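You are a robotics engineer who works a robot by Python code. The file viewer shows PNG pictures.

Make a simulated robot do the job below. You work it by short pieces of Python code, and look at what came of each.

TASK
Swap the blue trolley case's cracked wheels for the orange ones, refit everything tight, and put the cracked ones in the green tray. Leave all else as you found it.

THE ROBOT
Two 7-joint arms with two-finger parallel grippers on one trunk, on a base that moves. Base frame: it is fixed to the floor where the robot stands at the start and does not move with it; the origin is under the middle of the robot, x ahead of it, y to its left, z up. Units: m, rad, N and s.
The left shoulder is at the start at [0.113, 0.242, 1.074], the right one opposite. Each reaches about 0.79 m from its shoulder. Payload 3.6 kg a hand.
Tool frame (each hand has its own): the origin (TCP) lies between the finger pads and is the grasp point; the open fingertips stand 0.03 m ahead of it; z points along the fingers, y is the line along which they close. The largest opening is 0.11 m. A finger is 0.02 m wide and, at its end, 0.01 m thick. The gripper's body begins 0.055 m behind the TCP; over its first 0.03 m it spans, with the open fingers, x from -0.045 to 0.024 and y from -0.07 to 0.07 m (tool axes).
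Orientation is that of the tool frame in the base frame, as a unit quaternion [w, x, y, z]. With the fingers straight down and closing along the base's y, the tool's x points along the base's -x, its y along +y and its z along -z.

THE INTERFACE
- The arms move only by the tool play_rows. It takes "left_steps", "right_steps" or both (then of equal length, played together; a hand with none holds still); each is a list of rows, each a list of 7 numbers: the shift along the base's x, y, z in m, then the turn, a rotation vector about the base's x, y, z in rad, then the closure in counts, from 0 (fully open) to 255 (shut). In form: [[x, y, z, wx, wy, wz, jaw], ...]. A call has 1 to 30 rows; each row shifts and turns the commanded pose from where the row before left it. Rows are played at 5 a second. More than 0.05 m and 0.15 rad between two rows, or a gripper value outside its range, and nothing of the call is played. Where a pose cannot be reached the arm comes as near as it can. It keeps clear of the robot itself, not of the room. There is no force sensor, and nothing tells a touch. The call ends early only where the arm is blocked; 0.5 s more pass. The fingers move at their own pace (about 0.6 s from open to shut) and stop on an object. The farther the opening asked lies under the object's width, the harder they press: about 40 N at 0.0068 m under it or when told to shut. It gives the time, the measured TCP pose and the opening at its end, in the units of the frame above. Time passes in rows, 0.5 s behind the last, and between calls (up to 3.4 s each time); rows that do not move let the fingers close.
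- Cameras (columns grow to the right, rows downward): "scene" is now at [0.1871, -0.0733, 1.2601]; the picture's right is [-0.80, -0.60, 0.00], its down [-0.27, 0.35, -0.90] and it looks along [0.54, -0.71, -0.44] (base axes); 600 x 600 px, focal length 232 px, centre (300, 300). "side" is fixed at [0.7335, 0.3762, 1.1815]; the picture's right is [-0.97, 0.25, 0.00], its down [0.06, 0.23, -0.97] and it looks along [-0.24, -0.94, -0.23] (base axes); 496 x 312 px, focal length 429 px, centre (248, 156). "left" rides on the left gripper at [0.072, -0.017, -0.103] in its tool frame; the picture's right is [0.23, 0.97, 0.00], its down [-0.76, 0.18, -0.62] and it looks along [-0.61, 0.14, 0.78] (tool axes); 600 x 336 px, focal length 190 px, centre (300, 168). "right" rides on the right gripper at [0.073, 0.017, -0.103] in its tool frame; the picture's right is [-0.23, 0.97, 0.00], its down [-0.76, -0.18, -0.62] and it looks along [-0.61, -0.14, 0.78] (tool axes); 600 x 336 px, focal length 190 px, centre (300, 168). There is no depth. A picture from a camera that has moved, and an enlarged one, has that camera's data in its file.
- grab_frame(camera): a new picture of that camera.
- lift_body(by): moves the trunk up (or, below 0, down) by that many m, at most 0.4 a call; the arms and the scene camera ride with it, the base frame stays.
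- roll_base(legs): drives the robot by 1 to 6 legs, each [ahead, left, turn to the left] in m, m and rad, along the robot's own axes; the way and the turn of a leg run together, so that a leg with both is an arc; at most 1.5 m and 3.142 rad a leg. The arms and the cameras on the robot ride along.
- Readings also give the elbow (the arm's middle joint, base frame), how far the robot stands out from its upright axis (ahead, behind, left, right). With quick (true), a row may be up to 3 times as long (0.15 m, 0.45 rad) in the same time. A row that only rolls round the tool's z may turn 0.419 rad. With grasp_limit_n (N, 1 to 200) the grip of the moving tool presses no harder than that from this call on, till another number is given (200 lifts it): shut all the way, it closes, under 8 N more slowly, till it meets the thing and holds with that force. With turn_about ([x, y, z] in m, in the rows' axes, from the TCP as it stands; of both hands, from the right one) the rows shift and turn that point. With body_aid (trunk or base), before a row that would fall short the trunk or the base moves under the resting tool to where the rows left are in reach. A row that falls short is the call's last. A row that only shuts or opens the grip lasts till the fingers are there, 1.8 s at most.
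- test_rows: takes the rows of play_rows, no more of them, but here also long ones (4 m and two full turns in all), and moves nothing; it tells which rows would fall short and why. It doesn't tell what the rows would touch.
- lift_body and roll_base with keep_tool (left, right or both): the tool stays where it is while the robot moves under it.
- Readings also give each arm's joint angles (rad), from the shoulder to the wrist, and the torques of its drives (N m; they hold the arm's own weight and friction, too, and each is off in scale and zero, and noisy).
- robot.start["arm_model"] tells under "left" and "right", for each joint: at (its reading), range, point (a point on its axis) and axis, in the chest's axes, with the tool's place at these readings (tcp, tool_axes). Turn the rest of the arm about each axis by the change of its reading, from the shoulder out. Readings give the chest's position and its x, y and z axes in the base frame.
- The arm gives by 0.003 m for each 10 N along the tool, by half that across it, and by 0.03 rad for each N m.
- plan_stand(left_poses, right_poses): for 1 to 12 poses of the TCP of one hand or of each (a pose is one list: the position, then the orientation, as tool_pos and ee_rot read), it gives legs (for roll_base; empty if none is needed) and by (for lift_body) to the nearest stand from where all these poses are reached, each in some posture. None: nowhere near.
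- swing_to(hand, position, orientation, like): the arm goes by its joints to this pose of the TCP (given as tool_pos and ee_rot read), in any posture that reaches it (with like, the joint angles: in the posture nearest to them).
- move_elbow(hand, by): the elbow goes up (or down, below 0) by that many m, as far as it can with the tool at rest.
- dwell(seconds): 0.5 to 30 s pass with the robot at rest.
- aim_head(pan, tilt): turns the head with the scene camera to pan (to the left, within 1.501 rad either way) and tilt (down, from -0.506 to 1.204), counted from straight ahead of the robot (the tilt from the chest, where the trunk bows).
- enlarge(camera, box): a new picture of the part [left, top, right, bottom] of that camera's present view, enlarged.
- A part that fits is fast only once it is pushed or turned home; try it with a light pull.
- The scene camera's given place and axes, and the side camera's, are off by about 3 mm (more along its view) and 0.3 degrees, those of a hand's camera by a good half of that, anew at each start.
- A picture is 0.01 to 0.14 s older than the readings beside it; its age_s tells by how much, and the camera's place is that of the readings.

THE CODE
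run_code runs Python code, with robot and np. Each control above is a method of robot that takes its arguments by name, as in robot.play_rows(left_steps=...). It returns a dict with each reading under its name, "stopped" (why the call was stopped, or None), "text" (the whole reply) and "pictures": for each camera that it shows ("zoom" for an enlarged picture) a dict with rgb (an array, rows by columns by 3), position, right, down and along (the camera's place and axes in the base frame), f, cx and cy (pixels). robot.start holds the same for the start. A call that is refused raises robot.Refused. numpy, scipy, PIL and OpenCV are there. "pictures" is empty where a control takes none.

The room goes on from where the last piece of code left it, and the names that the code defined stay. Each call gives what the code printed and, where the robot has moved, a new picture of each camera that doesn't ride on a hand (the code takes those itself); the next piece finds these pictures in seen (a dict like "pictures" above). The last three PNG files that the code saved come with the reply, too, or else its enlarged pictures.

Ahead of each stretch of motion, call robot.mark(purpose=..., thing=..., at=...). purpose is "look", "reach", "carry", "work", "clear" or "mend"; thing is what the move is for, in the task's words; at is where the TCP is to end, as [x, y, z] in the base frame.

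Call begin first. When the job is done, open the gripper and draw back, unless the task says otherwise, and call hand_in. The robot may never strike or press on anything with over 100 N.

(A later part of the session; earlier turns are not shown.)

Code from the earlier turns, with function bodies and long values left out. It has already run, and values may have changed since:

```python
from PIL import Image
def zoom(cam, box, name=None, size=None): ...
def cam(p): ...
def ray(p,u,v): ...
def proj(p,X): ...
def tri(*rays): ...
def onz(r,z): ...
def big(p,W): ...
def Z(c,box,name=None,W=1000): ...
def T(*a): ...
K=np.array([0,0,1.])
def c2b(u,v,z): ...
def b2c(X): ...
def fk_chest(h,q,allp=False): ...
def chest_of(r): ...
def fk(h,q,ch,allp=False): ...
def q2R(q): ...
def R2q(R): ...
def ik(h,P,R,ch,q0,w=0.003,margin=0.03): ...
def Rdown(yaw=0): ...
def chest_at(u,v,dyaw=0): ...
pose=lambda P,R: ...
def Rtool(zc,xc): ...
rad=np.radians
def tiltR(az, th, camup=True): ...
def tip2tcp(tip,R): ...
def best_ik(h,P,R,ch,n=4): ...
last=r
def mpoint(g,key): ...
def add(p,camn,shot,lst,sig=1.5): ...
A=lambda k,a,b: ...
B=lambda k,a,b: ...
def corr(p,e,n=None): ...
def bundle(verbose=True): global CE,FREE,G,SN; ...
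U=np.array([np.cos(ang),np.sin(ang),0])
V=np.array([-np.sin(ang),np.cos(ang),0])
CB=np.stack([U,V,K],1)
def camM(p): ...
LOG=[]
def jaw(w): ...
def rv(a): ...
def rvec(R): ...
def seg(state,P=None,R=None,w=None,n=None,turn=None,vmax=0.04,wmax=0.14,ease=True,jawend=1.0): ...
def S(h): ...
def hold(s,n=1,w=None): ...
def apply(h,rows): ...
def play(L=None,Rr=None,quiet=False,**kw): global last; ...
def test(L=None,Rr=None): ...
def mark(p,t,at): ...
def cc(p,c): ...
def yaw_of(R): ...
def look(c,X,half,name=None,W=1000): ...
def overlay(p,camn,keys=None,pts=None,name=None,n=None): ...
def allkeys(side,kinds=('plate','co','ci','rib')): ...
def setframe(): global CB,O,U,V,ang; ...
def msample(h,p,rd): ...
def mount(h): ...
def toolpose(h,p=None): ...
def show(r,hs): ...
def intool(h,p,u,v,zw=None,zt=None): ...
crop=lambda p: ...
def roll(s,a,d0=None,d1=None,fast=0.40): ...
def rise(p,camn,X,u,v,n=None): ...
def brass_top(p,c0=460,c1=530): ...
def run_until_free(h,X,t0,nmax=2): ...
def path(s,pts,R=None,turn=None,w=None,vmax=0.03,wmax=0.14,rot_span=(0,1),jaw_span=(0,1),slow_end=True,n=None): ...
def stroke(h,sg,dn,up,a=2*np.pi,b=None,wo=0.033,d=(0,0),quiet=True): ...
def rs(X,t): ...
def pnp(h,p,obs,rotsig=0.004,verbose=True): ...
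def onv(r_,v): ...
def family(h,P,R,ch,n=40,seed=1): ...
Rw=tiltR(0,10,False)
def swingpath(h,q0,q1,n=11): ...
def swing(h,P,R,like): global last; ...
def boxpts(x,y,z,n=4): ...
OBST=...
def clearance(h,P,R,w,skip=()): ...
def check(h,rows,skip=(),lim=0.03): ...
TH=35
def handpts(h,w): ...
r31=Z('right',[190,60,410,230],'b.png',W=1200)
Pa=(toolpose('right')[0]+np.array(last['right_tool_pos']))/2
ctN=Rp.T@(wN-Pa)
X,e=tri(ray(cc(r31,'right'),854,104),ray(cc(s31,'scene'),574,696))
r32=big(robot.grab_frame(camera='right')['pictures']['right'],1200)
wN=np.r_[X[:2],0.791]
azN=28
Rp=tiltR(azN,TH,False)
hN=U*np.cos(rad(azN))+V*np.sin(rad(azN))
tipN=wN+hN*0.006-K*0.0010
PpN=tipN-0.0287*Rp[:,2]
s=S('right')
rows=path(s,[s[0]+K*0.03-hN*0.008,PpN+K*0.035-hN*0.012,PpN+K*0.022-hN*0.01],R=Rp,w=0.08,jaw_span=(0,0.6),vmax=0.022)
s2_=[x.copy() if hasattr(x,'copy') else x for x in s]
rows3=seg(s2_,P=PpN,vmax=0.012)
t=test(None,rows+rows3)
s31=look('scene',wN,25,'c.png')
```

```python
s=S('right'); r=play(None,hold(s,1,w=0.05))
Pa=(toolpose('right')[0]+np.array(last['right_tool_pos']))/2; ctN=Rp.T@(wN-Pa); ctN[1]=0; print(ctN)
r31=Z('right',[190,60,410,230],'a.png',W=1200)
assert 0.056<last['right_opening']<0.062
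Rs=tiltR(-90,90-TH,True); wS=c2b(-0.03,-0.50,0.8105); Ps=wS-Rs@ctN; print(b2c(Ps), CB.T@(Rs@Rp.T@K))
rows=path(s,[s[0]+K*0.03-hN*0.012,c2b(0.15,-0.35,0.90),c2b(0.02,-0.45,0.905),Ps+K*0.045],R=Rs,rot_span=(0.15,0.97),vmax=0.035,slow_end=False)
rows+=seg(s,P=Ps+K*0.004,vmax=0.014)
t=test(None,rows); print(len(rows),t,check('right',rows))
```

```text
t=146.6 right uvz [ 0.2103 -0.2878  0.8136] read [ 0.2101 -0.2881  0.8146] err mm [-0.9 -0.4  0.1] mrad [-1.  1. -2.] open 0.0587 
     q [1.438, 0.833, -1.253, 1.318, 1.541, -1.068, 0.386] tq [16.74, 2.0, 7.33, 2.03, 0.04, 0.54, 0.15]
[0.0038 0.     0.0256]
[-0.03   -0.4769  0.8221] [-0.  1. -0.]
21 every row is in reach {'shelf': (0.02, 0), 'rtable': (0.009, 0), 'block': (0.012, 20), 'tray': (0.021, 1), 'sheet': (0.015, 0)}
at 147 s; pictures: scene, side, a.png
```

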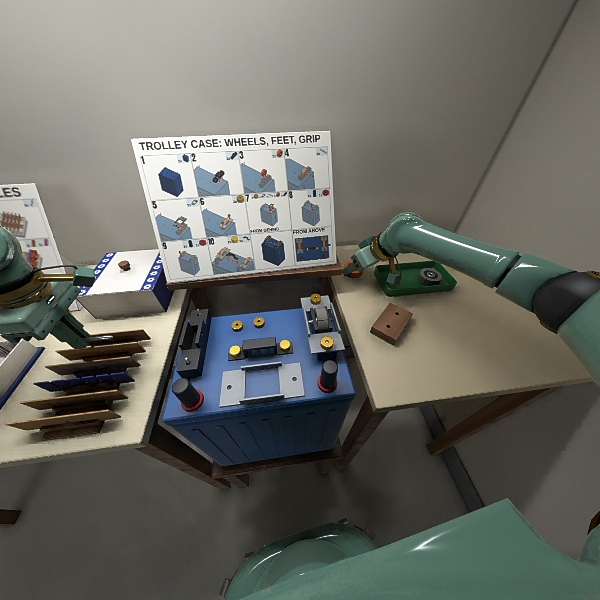

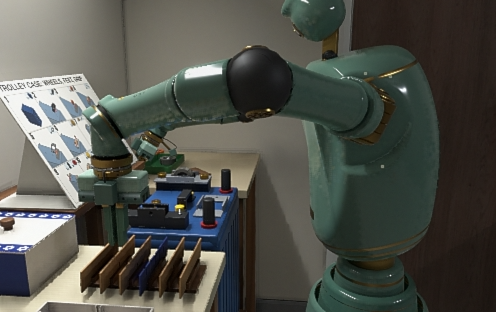

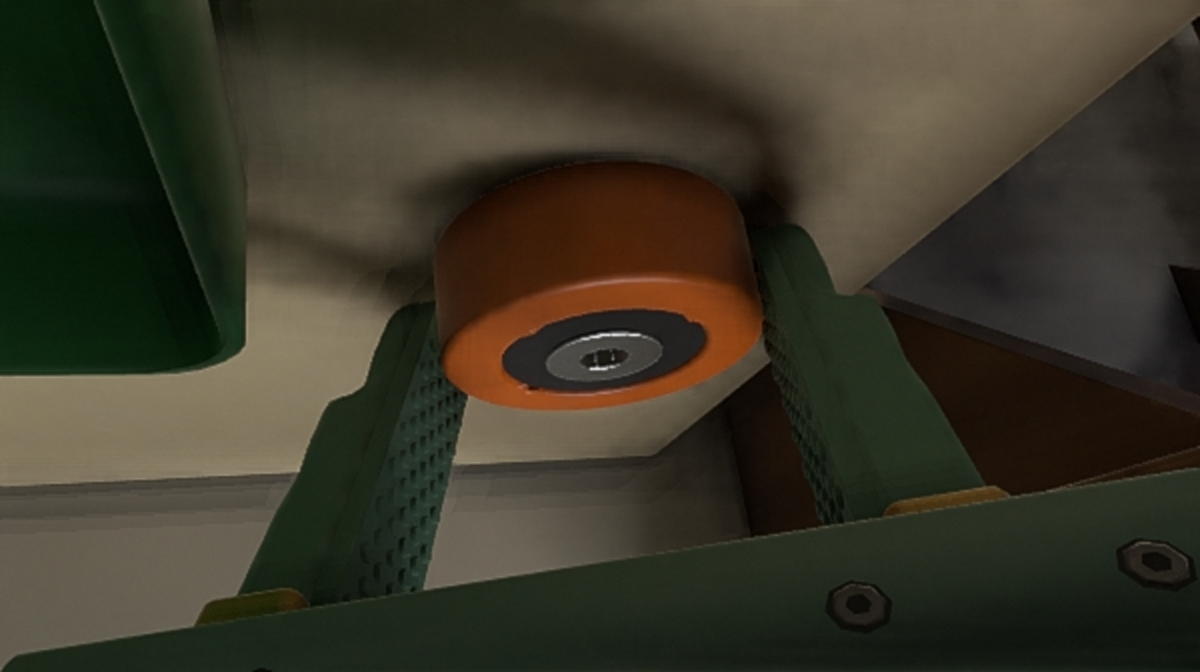

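```python
wS=c2b(-0.04,-0.52,0.8105); Ps=wS-Rs@ctN
s=S('right')
rows=path(s,[s[0]+K*0.03-hN*0.012,c2b(0.15,-0.35,0.90),c2b(0.01,-0.46,0.905),Ps+K*0.045],R=Rs,rot_span=(0.15,0.97),vmax=0.035,slow_end=False)
rows+=seg(s,P=Ps+K*0.003,vmax=0.014)
t=test(None,rows); print(len(rows),t,check('right',rows)); assert t.startswith('every')
mark('carry','nearer orange wheel',Ps)
r=play(None,rows)
r33=Z('right',[190,60,410,230],'a.png',W=1200); s33=look('scene',wS,30,'b.png'); d33=look('side',wS,25,'c.png')
```

```text
23 every row is in reach {'shelf': (0.02, 0), 'rtable': (0.009, 0), 'block': (0.021, 22), 'tray': (0.021, 1), 'sheet': (0.015, 0)}
t=151.5 right uvz [-0.0411 -0.4976  0.8232] read [-0.0396 -0.4991  0.8233] err mm [-1.1 -0.7 -1.9] mrad [ 4.  4. -4.] open 0.0587 
     q [1.836, 1.173, -2.047, 1.995, 1.892, -2.567, 0.464] tq [11.66, 0.41, 6.32, 1.13, -0.31, -0.43, 0.08]
at 152 s; pictures: scene, side, a.png, b.png, c.png
```

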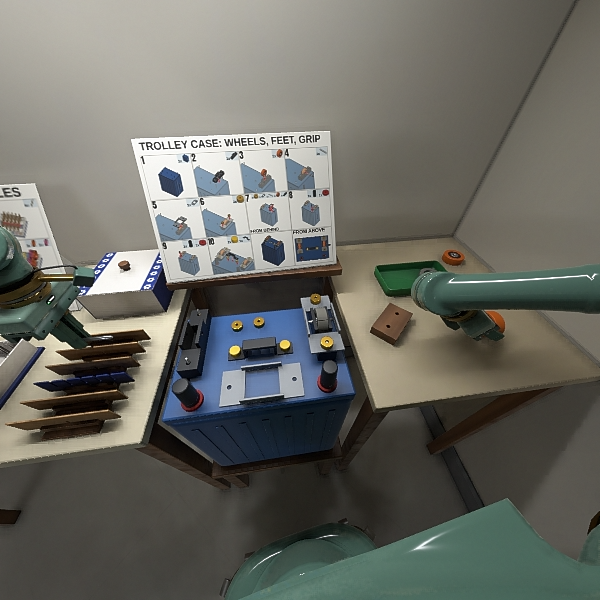

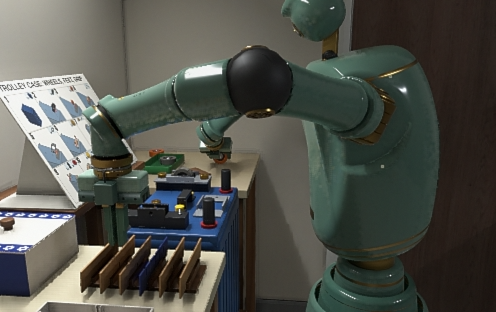

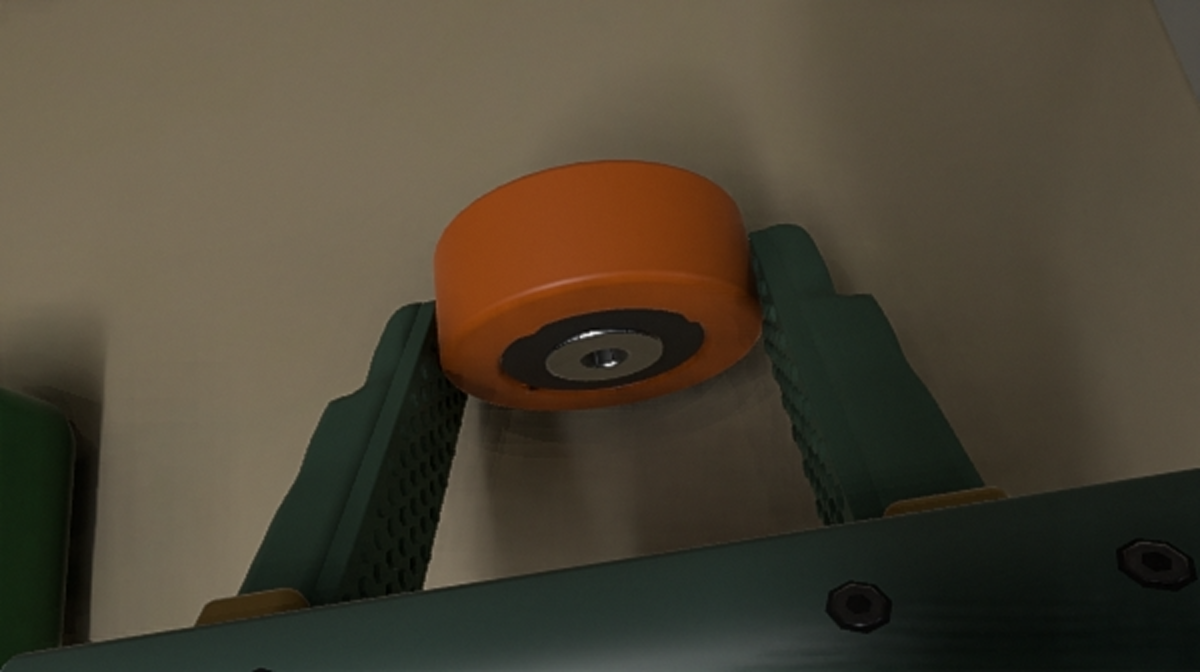

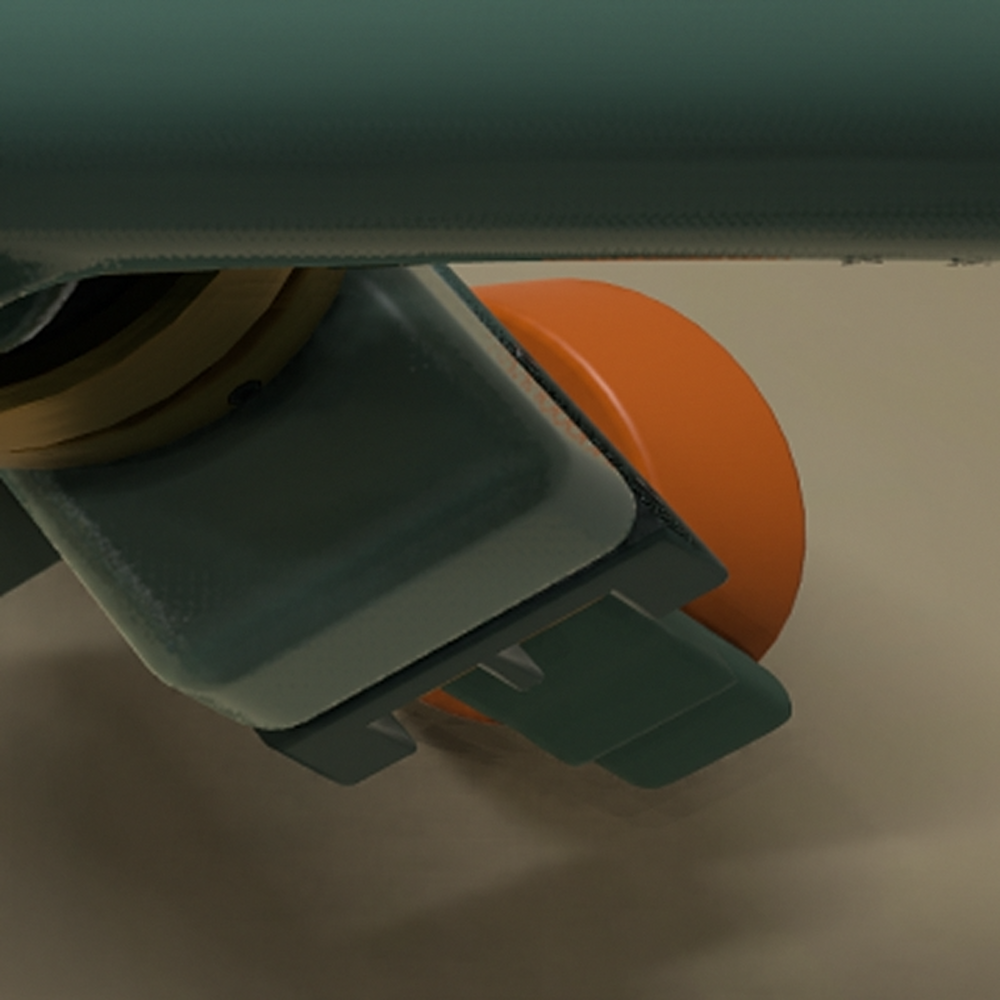

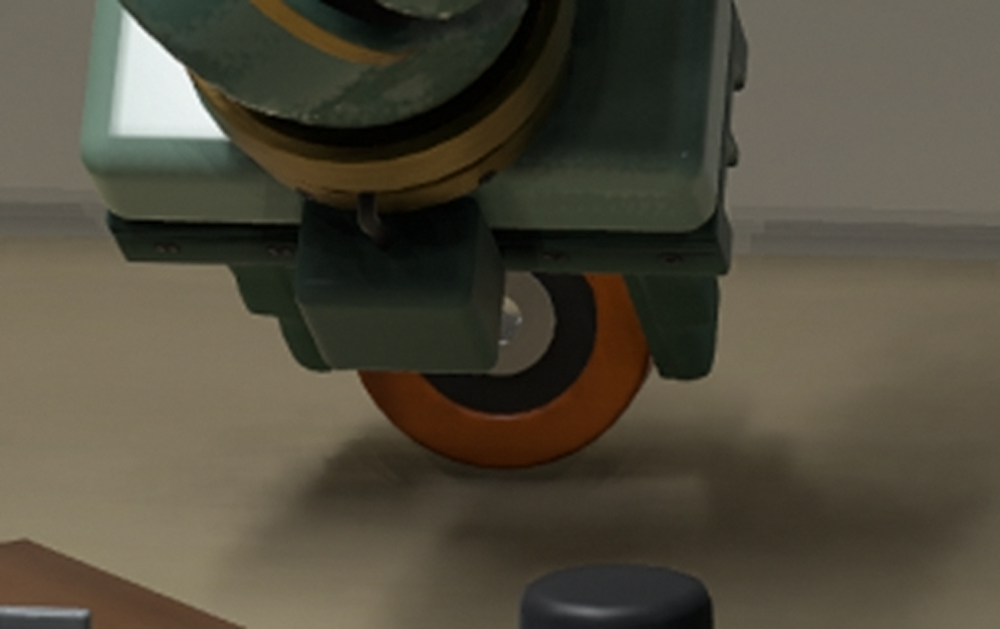

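```python
s=S('right'); r=play(None,seg(s,P=s[0]-K*0.0016,n=1)+hold(s,1)+hold(s,1,w=0.068)+hold(s,1))
r34=Z('right',[190,60,410,230],'a.png',W=1200); d34=look('side',wS,25,'c.png')
print(b2c(tri(ray(cc(r33,'right'),604,358),ray(cc(d33,'side'),503,318))[0]))
```

```text
t=152.4 right uvz [-0.0397 -0.4981  0.8217] read [-0.0385 -0.4989  0.8227] err mm [ 0.3 -1.2 -1.8] mrad [ 3.  2. -5.] open 0.0676 
     q [1.831, 1.171, -2.046, 1.99, 1.887, -2.56, 0.459] tq [11.06, -0.58, 5.77, 0.85, -0.18, -0.44, 0.14]
[-0.0422 -0.5093  0.8122]
at 152 s; pictures: scene, side, a.png, c.png
```

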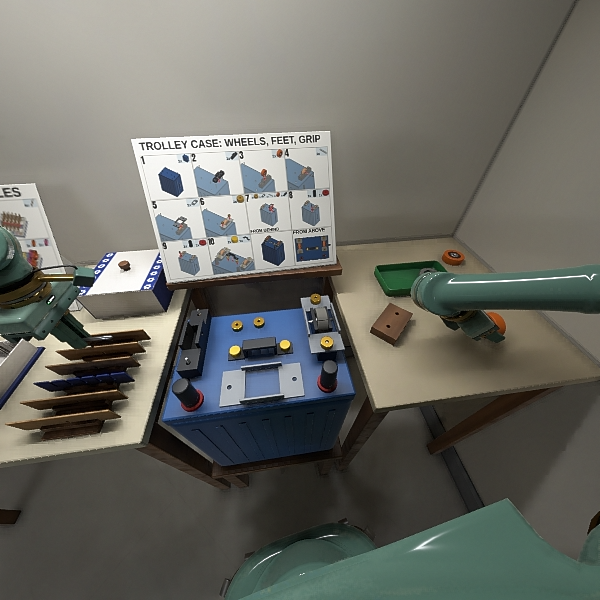

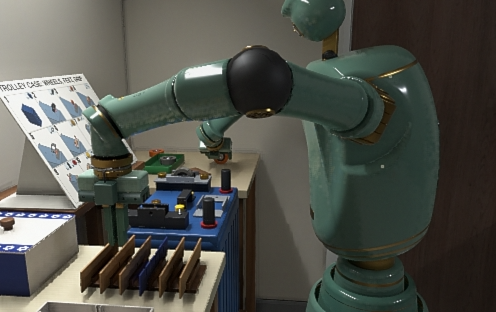

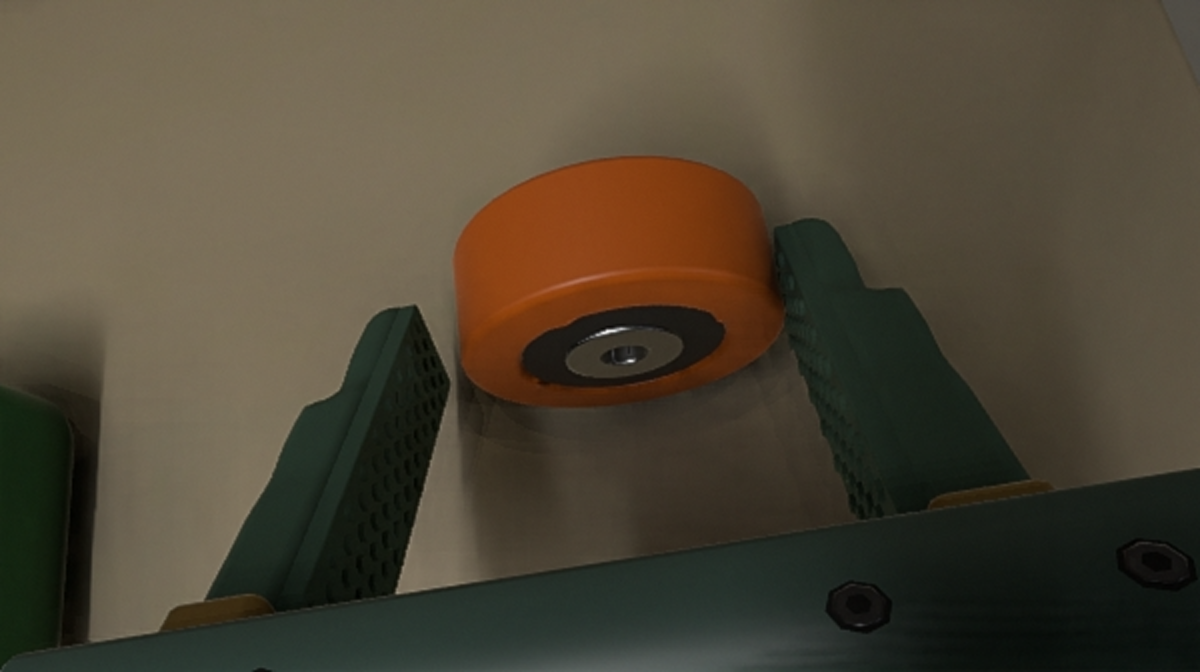

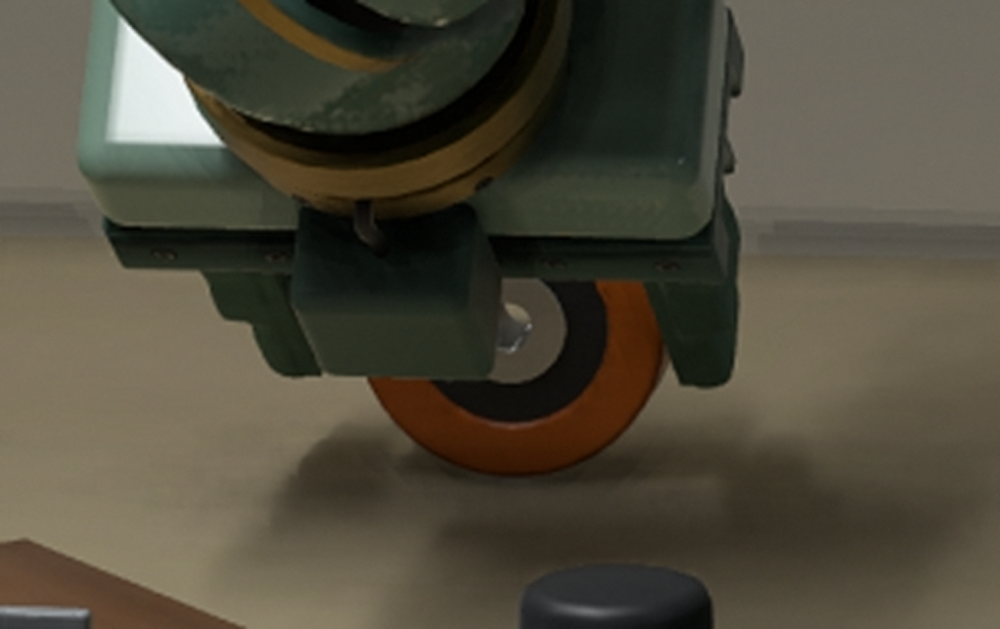

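```python
r=robot.dwell(seconds=1.0)
r35=Z('right',[190,60,410,230],'a.png',W=1200); d35=look('side',wS,25)
Image.fromarray(np.vstack([d34['rgb'][250:520],d35['rgb'][250:520]])).save('c.png')
```

```text
at 153 s; pictures: scene, side, a.png, c.png
```

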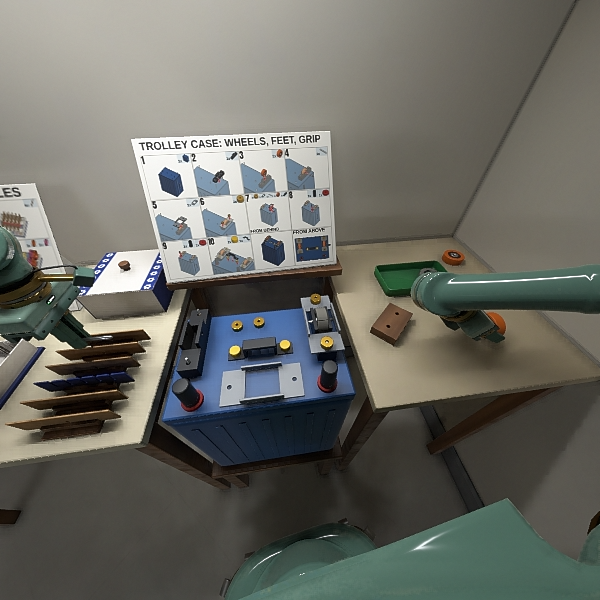

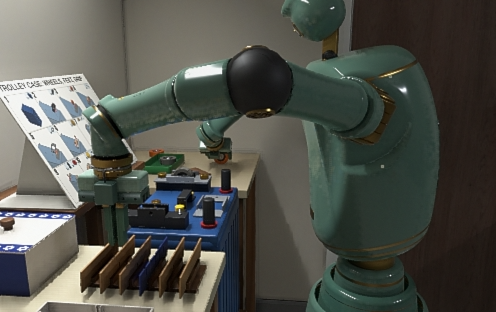

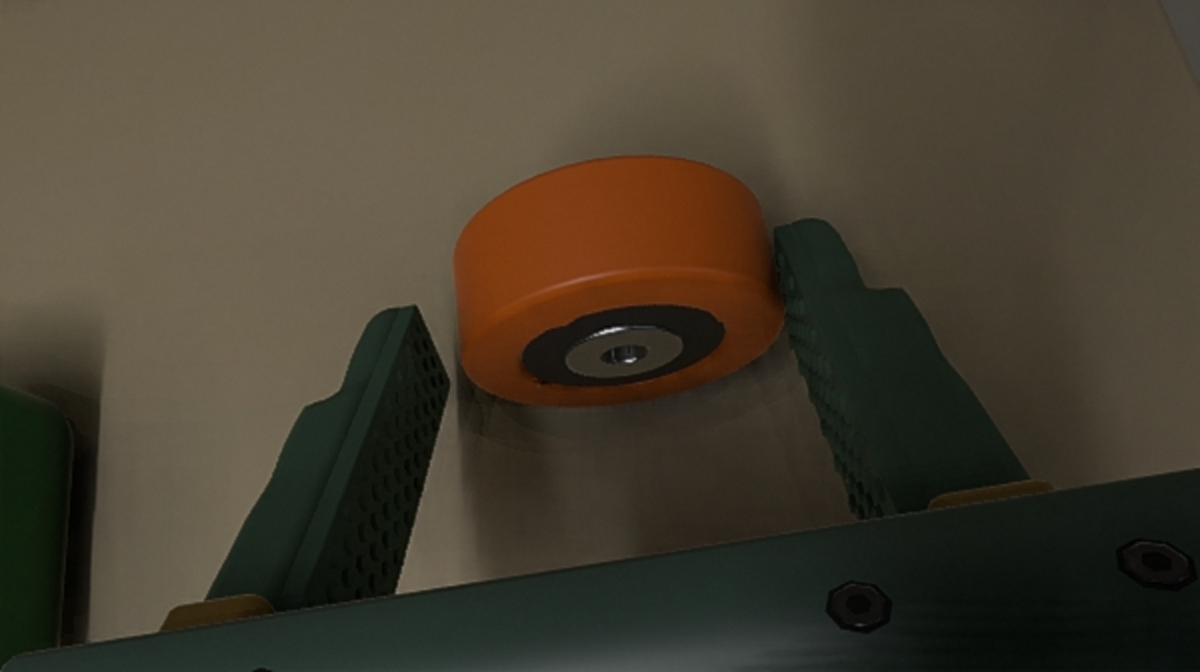

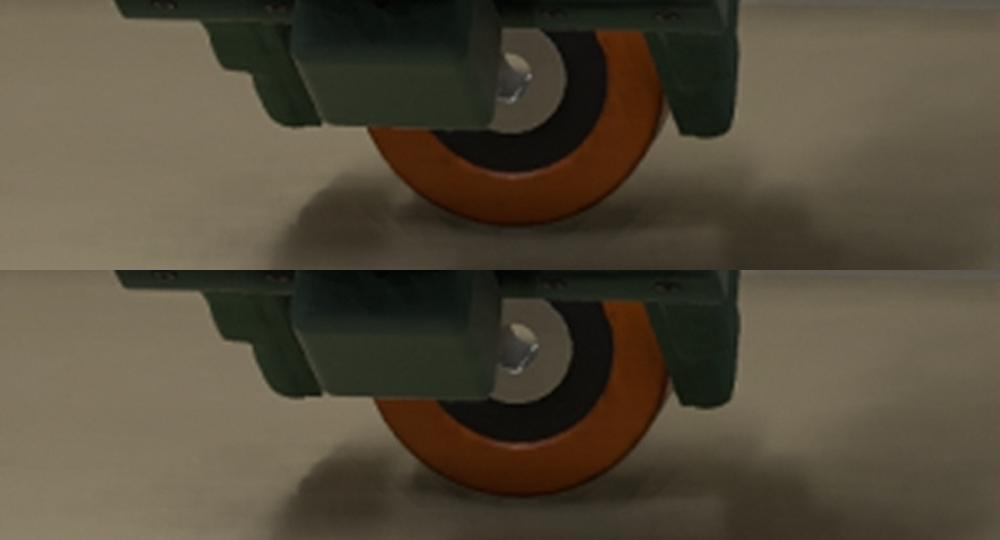

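```python
s=S('right'); r=play(None,seg(s,P=s[0]-U*0.003,w=0.078,n=2)+hold(s,1))
r36=Z('right',[190,60,410,230],'a.png',W=1200); d36=look('side',wS,25)
Image.fromarray(np.vstack([d35['rgb'][250:520],d36['rgb'][250:520]])).save('c.png')
```

```text
t=154.1 right uvz [-0.0435 -0.4975  0.8227] read [-0.0429 -0.4966  0.8232] err mm [-0.5 -0.6 -0.8] mrad [ 2.  6. -4.] open 0.0778 
     q [1.836, 1.175, -2.051, 2.0, 1.894, -2.569, 0.471] tq [11.44, -0.4, 6.09, 0.63, -0.19, -0.46, 0.14]
at 154 s; pictures: scene, side, a.png, c.png
```

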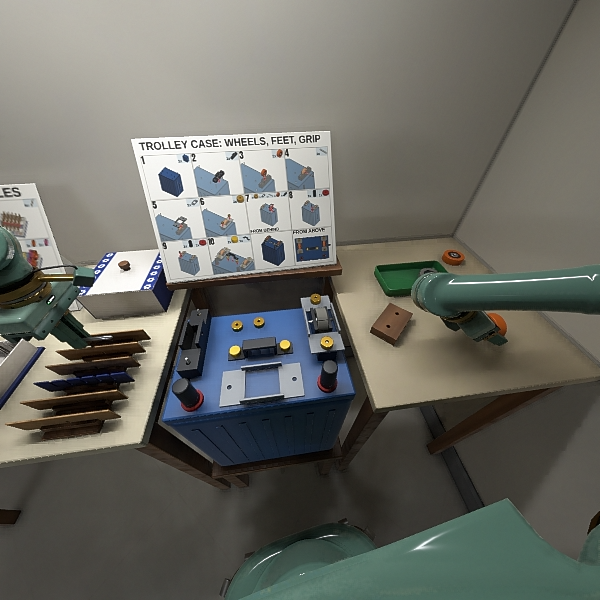

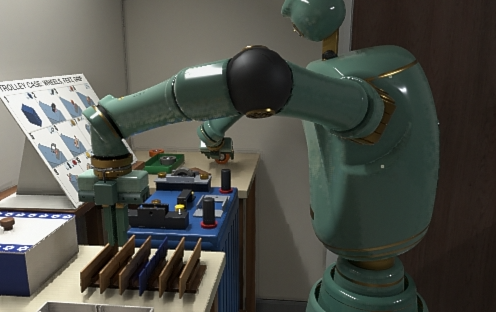

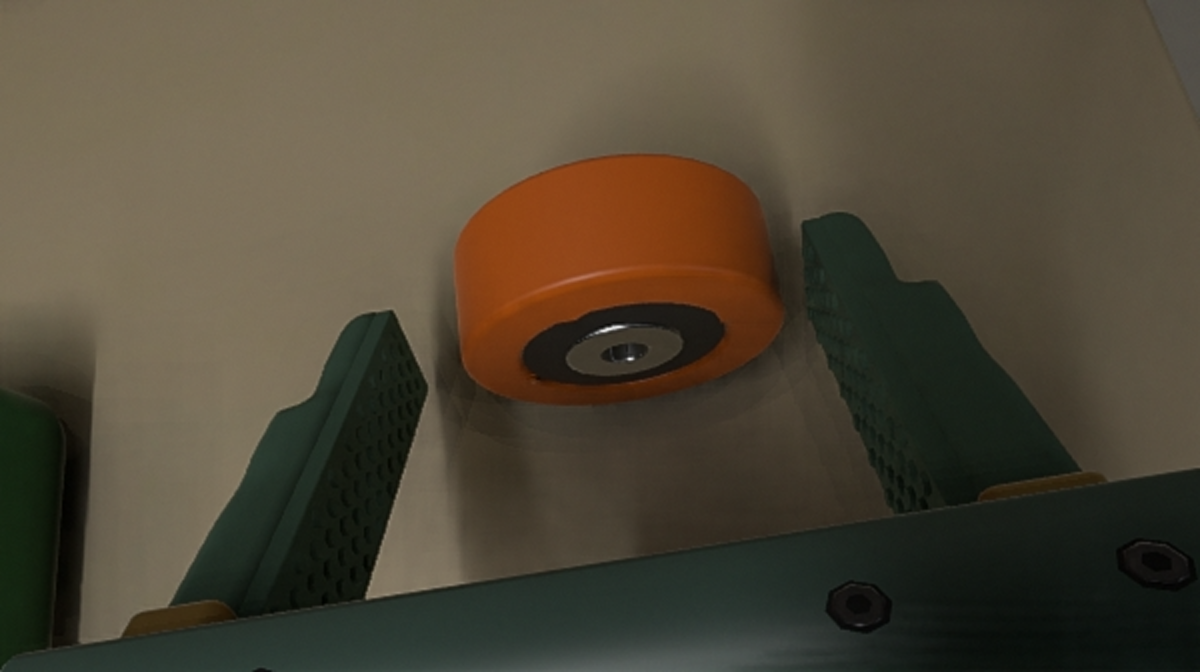

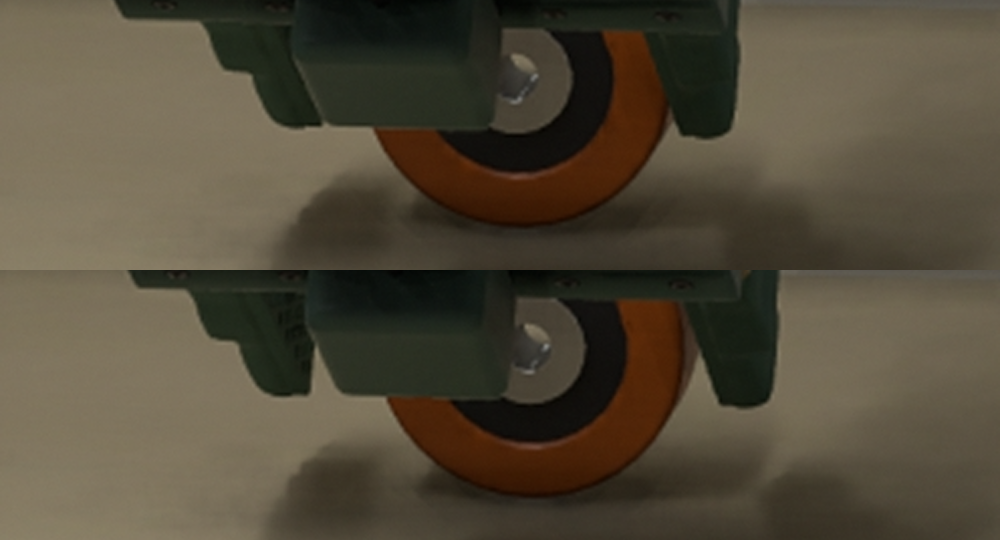

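```python
r=robot.dwell(seconds=0.8)
r37=Z('right',[190,60,410,230],'a.png',W=1200); d37=look('side',wS,25)
Image.fromarray(np.vstack([d36['rgb'][250:520],d37['rgb'][250:520]])).save('c.png')
```

```text
at 155 s; pictures: scene, side, a.png, c.png
```

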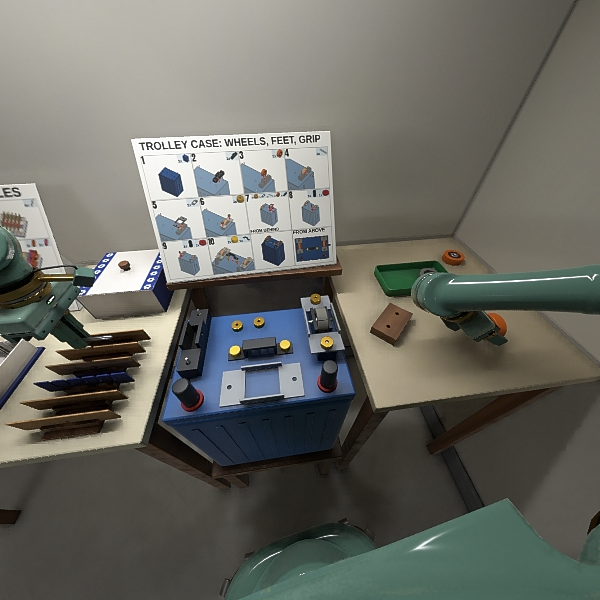

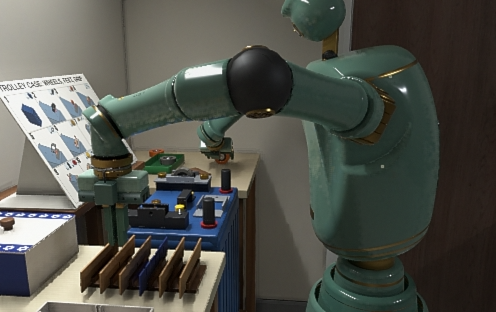

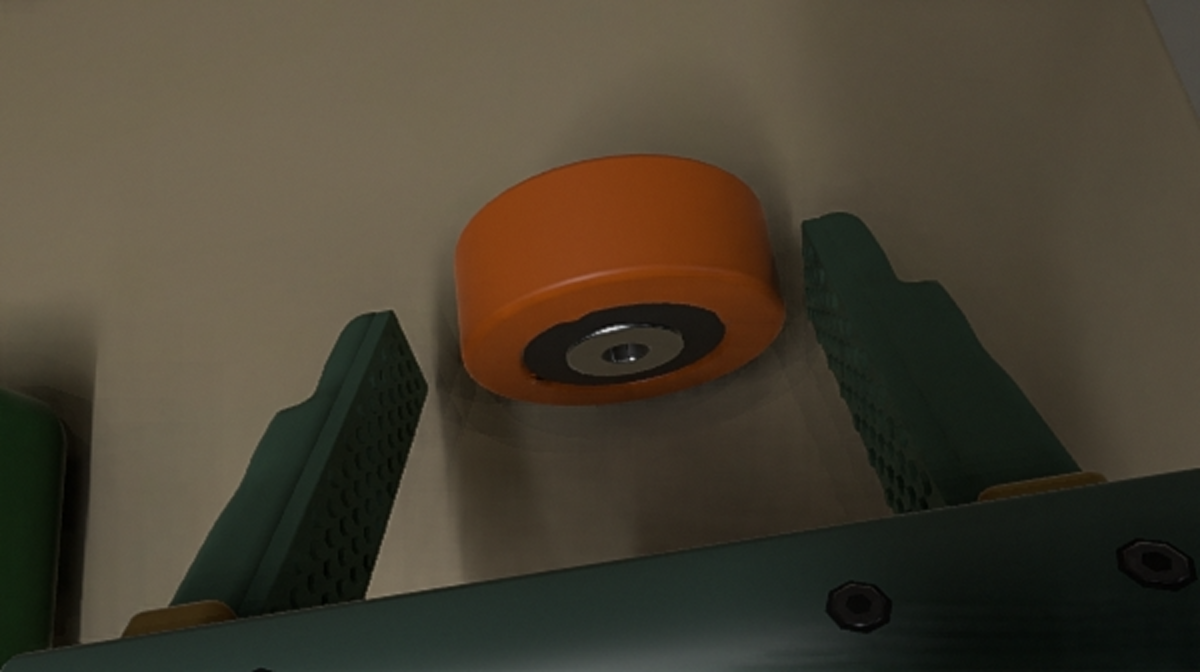

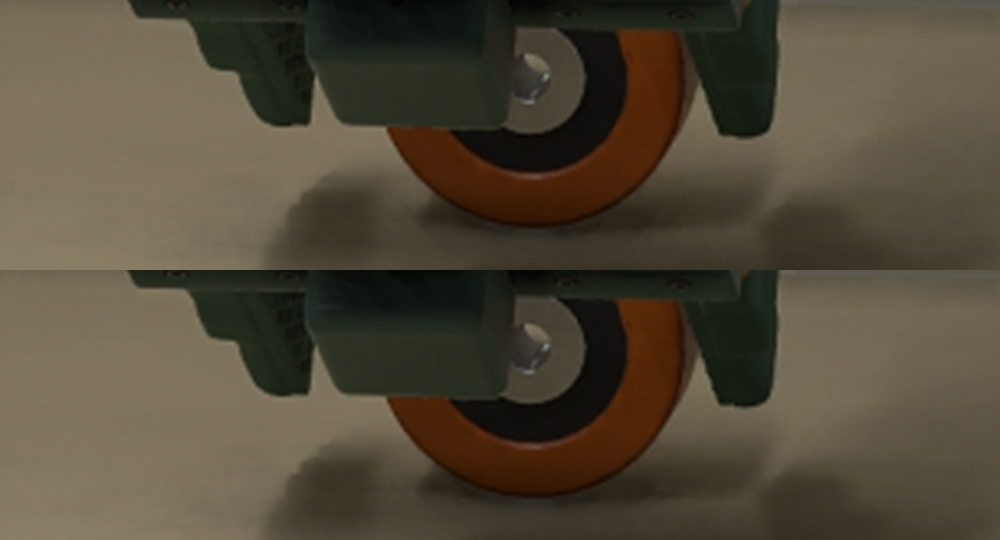

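```python
hub=tri(ray(cc(r37,'right'),625,353),ray(cc(d37,'side'),528,348-270+250))[0]; print(b2c(hub))
wU=hub-V*0.0112; ct=np.array([0.0023,0,0.0432]); Pg=wU-Rw@ct; print(b2c(Pg))
s=S('right'); p=b2c(s[0])
rows=path(s,[s[0]+K*0.055+V*0.012,c2b(-0.05,-0.505,0.905),Pg+K*0.04],R=Rw,rot_span=(0.3,1),w=0.038,jaw_span=(0.5,1),vmax=0.025,slow_end=False)
s2_=[x.copy() if hasattr(x,'copy') else x for x in s]; rows3=seg(s2_,P=Pg,vmax=0.012)
OBST['wS']=tuple((c-d,c+d) for c,d in zip(b2c(wU),(0.03,0.011,0.03)))
t=test(None,rows+rows3); print(len(rows),t,check('right',rows),check('right',rows+rows3)); assert t.startswith('every')
mark('reach','nearer orange wheel',Pg)
r=play(None,rows)
r38=Z('right',[190,30,410,200],'a.png',W=1200); d38=look('side',wS,25,'c.png')
```

```text
[-0.0477 -0.5099  0.8102]
[-0.053  -0.5211  0.8531]
21 every row is in reach {'rtable': (0.02, 0), 'block': (0.02, 0), 'wS': (0.004, 0)} {'rtable': (0.02, 0), 'block': (0.02, 0), 'wS': (0.004, 0)}
t=159.8 right uvz [-0.0549 -0.5216  0.8914] read [-0.0554 -0.522   0.8917] err mm [-2.  -0.5 -1.8] mrad [ 1. -1. -4.] open 0.0384 
     q [2.15, 1.738, -1.822, 1.977, 2.04, -1.787, 0.923] tq [6.13, -3.97, 7.5, 0.91, 0.01, 0.24, 0.18]
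at 160 s; pictures: scene, side, a.png, c.png
```

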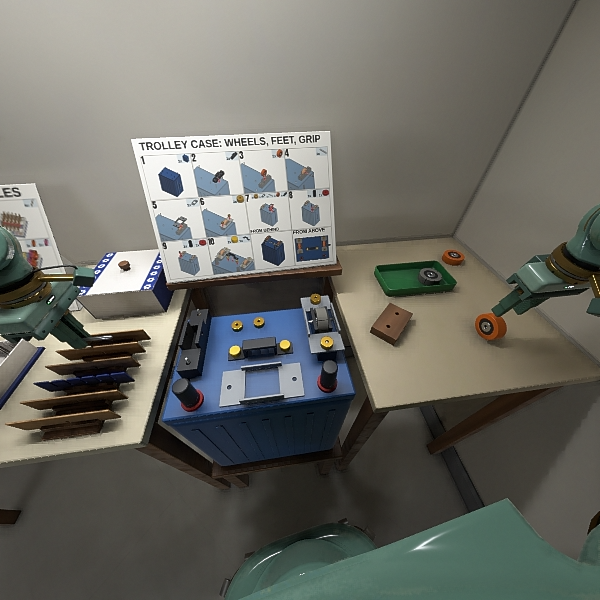

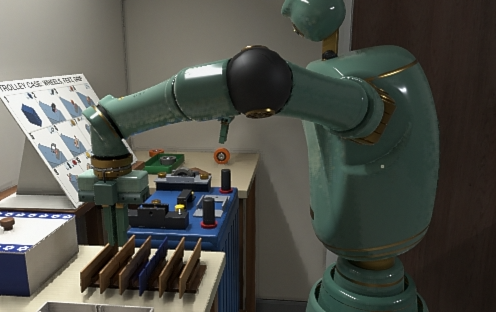

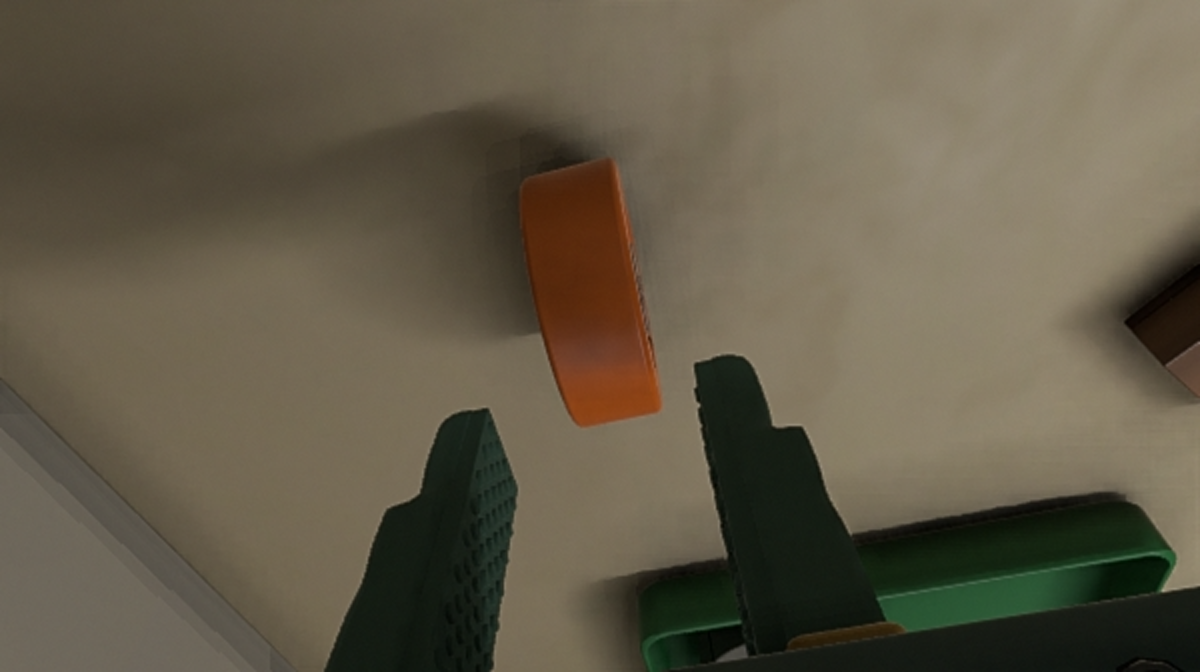

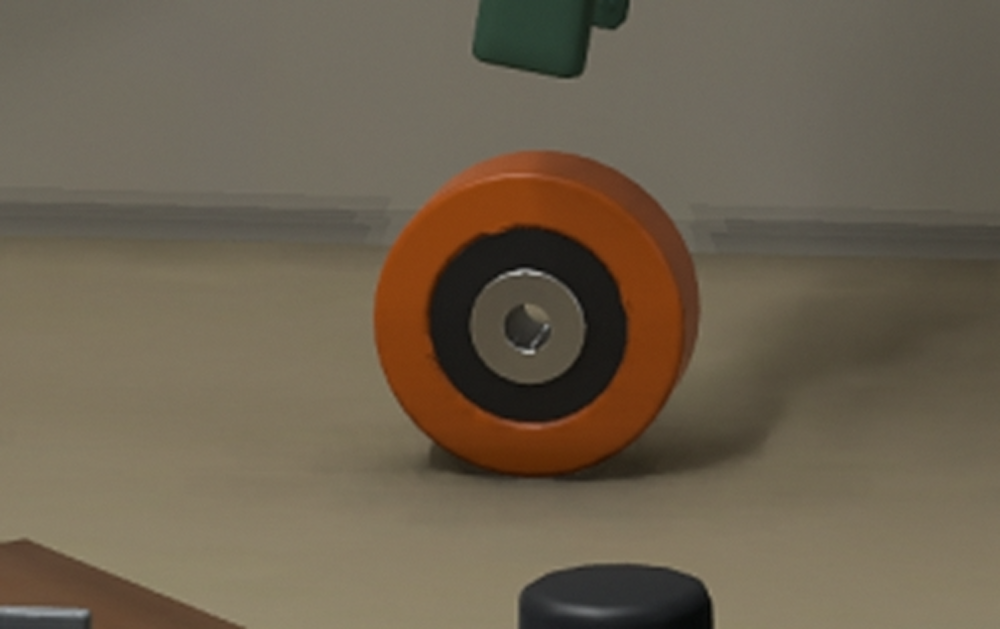

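```python
def ring(c,ax,r_,n=24):
    ax=ax/np.linalg.norm(ax); a=np.cross(ax,[0.3,0.2,1]); a/=np.linalg.norm(a); b=np.cross(ax,a)
    return [c+r_*(a*np.cos(t)+b*np.sin(t)) for t in np.linspace(0,2*np.pi,n,endpoint=False)]
s=S('right'); r=play(None,seg(s,P=Pg+U*0.0012+K*0.0015+V*0.0003,vmax=0.012))
r39=Z('right',[190,30,410,200],W=1200); overlay(r39,'right',pts=ring(wU+V*.011,V,.029)+ring(wU-V*.011,V,.029),name='a.png'); d39=look('side',wS,25,'c.png')
```

```text
t=161.1 right uvz [-0.0529 -0.5205  0.8538] read [-0.0519 -0.5199  0.8529] err mm [-1.1  0.4 -0.8] mrad [ 1. -1. -3.] open 0.0384 
     q [2.089, 1.724, -1.895, 1.967, 1.925, -1.618, 0.86] tq [6.58, -3.33, 7.44, 0.95, 0.06, 0.21, 0.15]
at 161 s; pictures: scene, side, a.png, c.png
```

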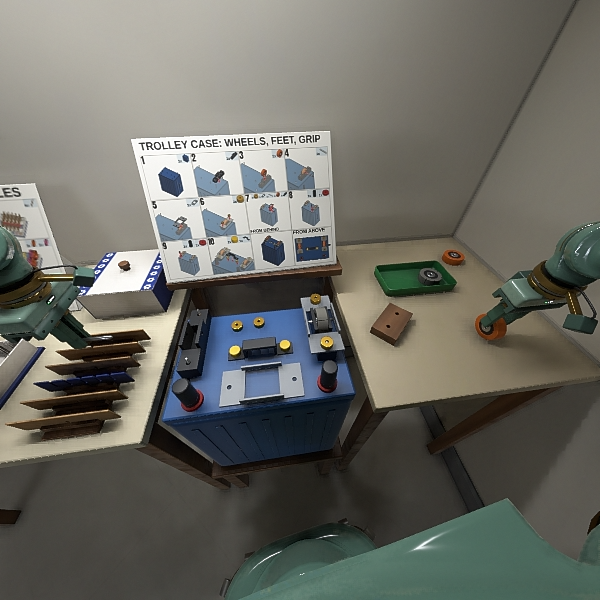

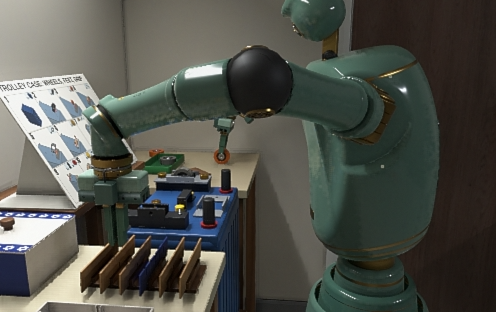

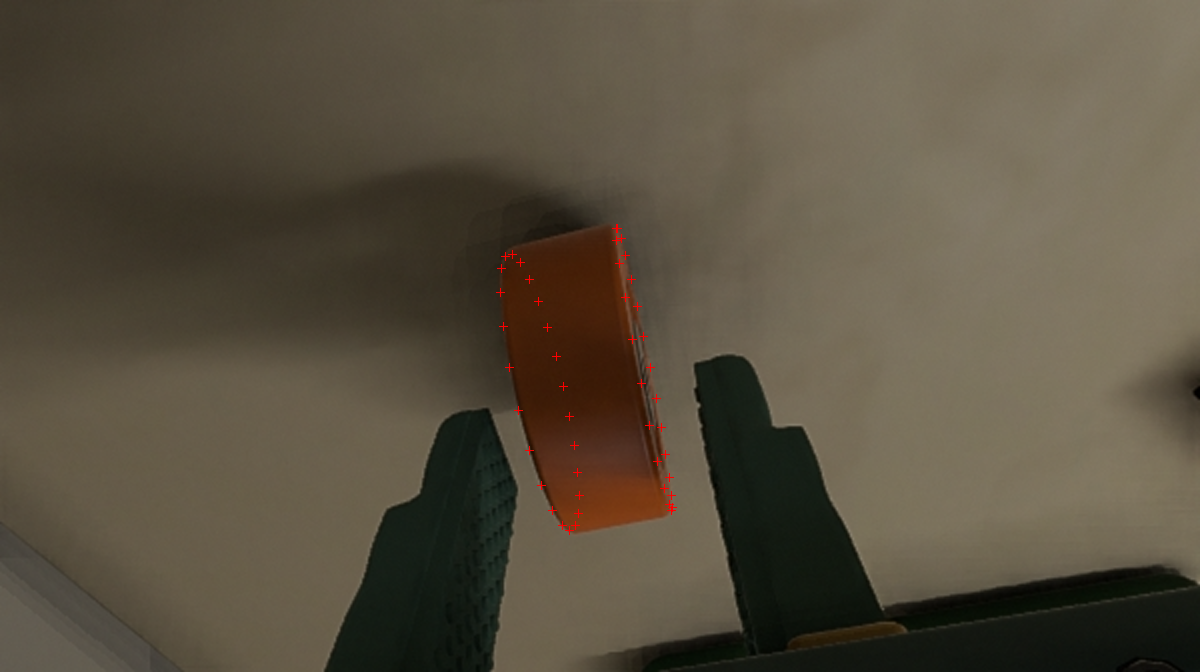

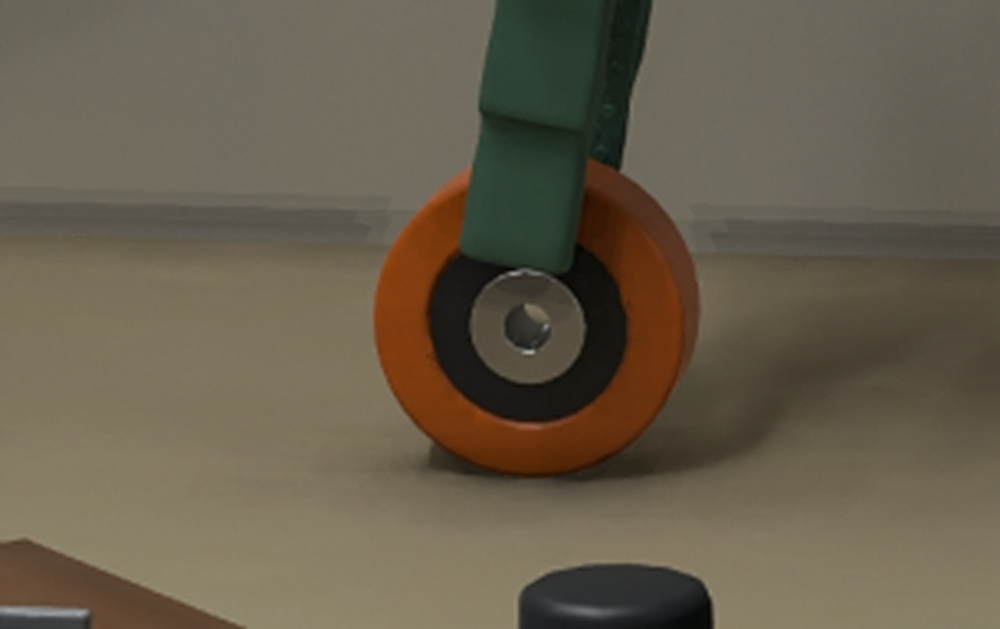

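```python
del OBST['wS']
s=S('right'); r=play(None,hold(s,1,w=0.012)); assert 0.019<last['right_opening']<0.024
r40=Z('right',[190,60,410,200],'b.png',W=1200); d40=look('side',wS,25)
Pover=c2b(-0.0065,0.1365,0.932)
rows=path(s,[s[0]+K*0.04,c2b(-0.04,-0.42,0.955),c2b(-0.02,-0.15,0.97),c2b(-0.008,0.10,0.96),c2b(-0.0065,0.1365,0.95),Pover],vmax=0.048)
t=test(None,rows); print(len(rows),t,check('right',rows)); assert t.startswith('every')
mark('carry','orange wheel for the left housing',c2b(-0.0065,0.1365,0.88))
r=play(None,rows)
r41=Z('right',[190,20,410,200],'a.png',W=1200); s41=look('scene',c2b(0,0.135,0.86),40,'c.png'); d41=look('side',c2b(0,0.135,0.86),45,'b.png')
```

```text
t=161.7 right uvz [-0.0513 -0.5192  0.854 ] read [-0.0507 -0.5191  0.8546] err mm [ 0.5  1.6 -0.7] mrad [-0.  1. -3.] open 0.0214 
     q [2.089, 1.723, -1.895, 1.965, 1.927, -1.62, 0.862] tq [6.61, -3.81, 7.44, 0.63, 0.05, 0.23, 0.1]
17 every row is in reach {}
t=165.6 right uvz [-0.008   0.1374  0.9292] read [-0.0082  0.1373  0.9289] err mm [-1.5  0.9 -2.8] mrad [-3. -0. -3.] open 0.0217 
     q [2.082, -0.262, -1.761, 1.087, 2.257, -1.731, 1.979] tq [15.75, 2.8, 6.25, -2.09, 0.0, 0.11, 0.11]
at 166 s; pictures: scene, side, a.png, c.png, b.png
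```

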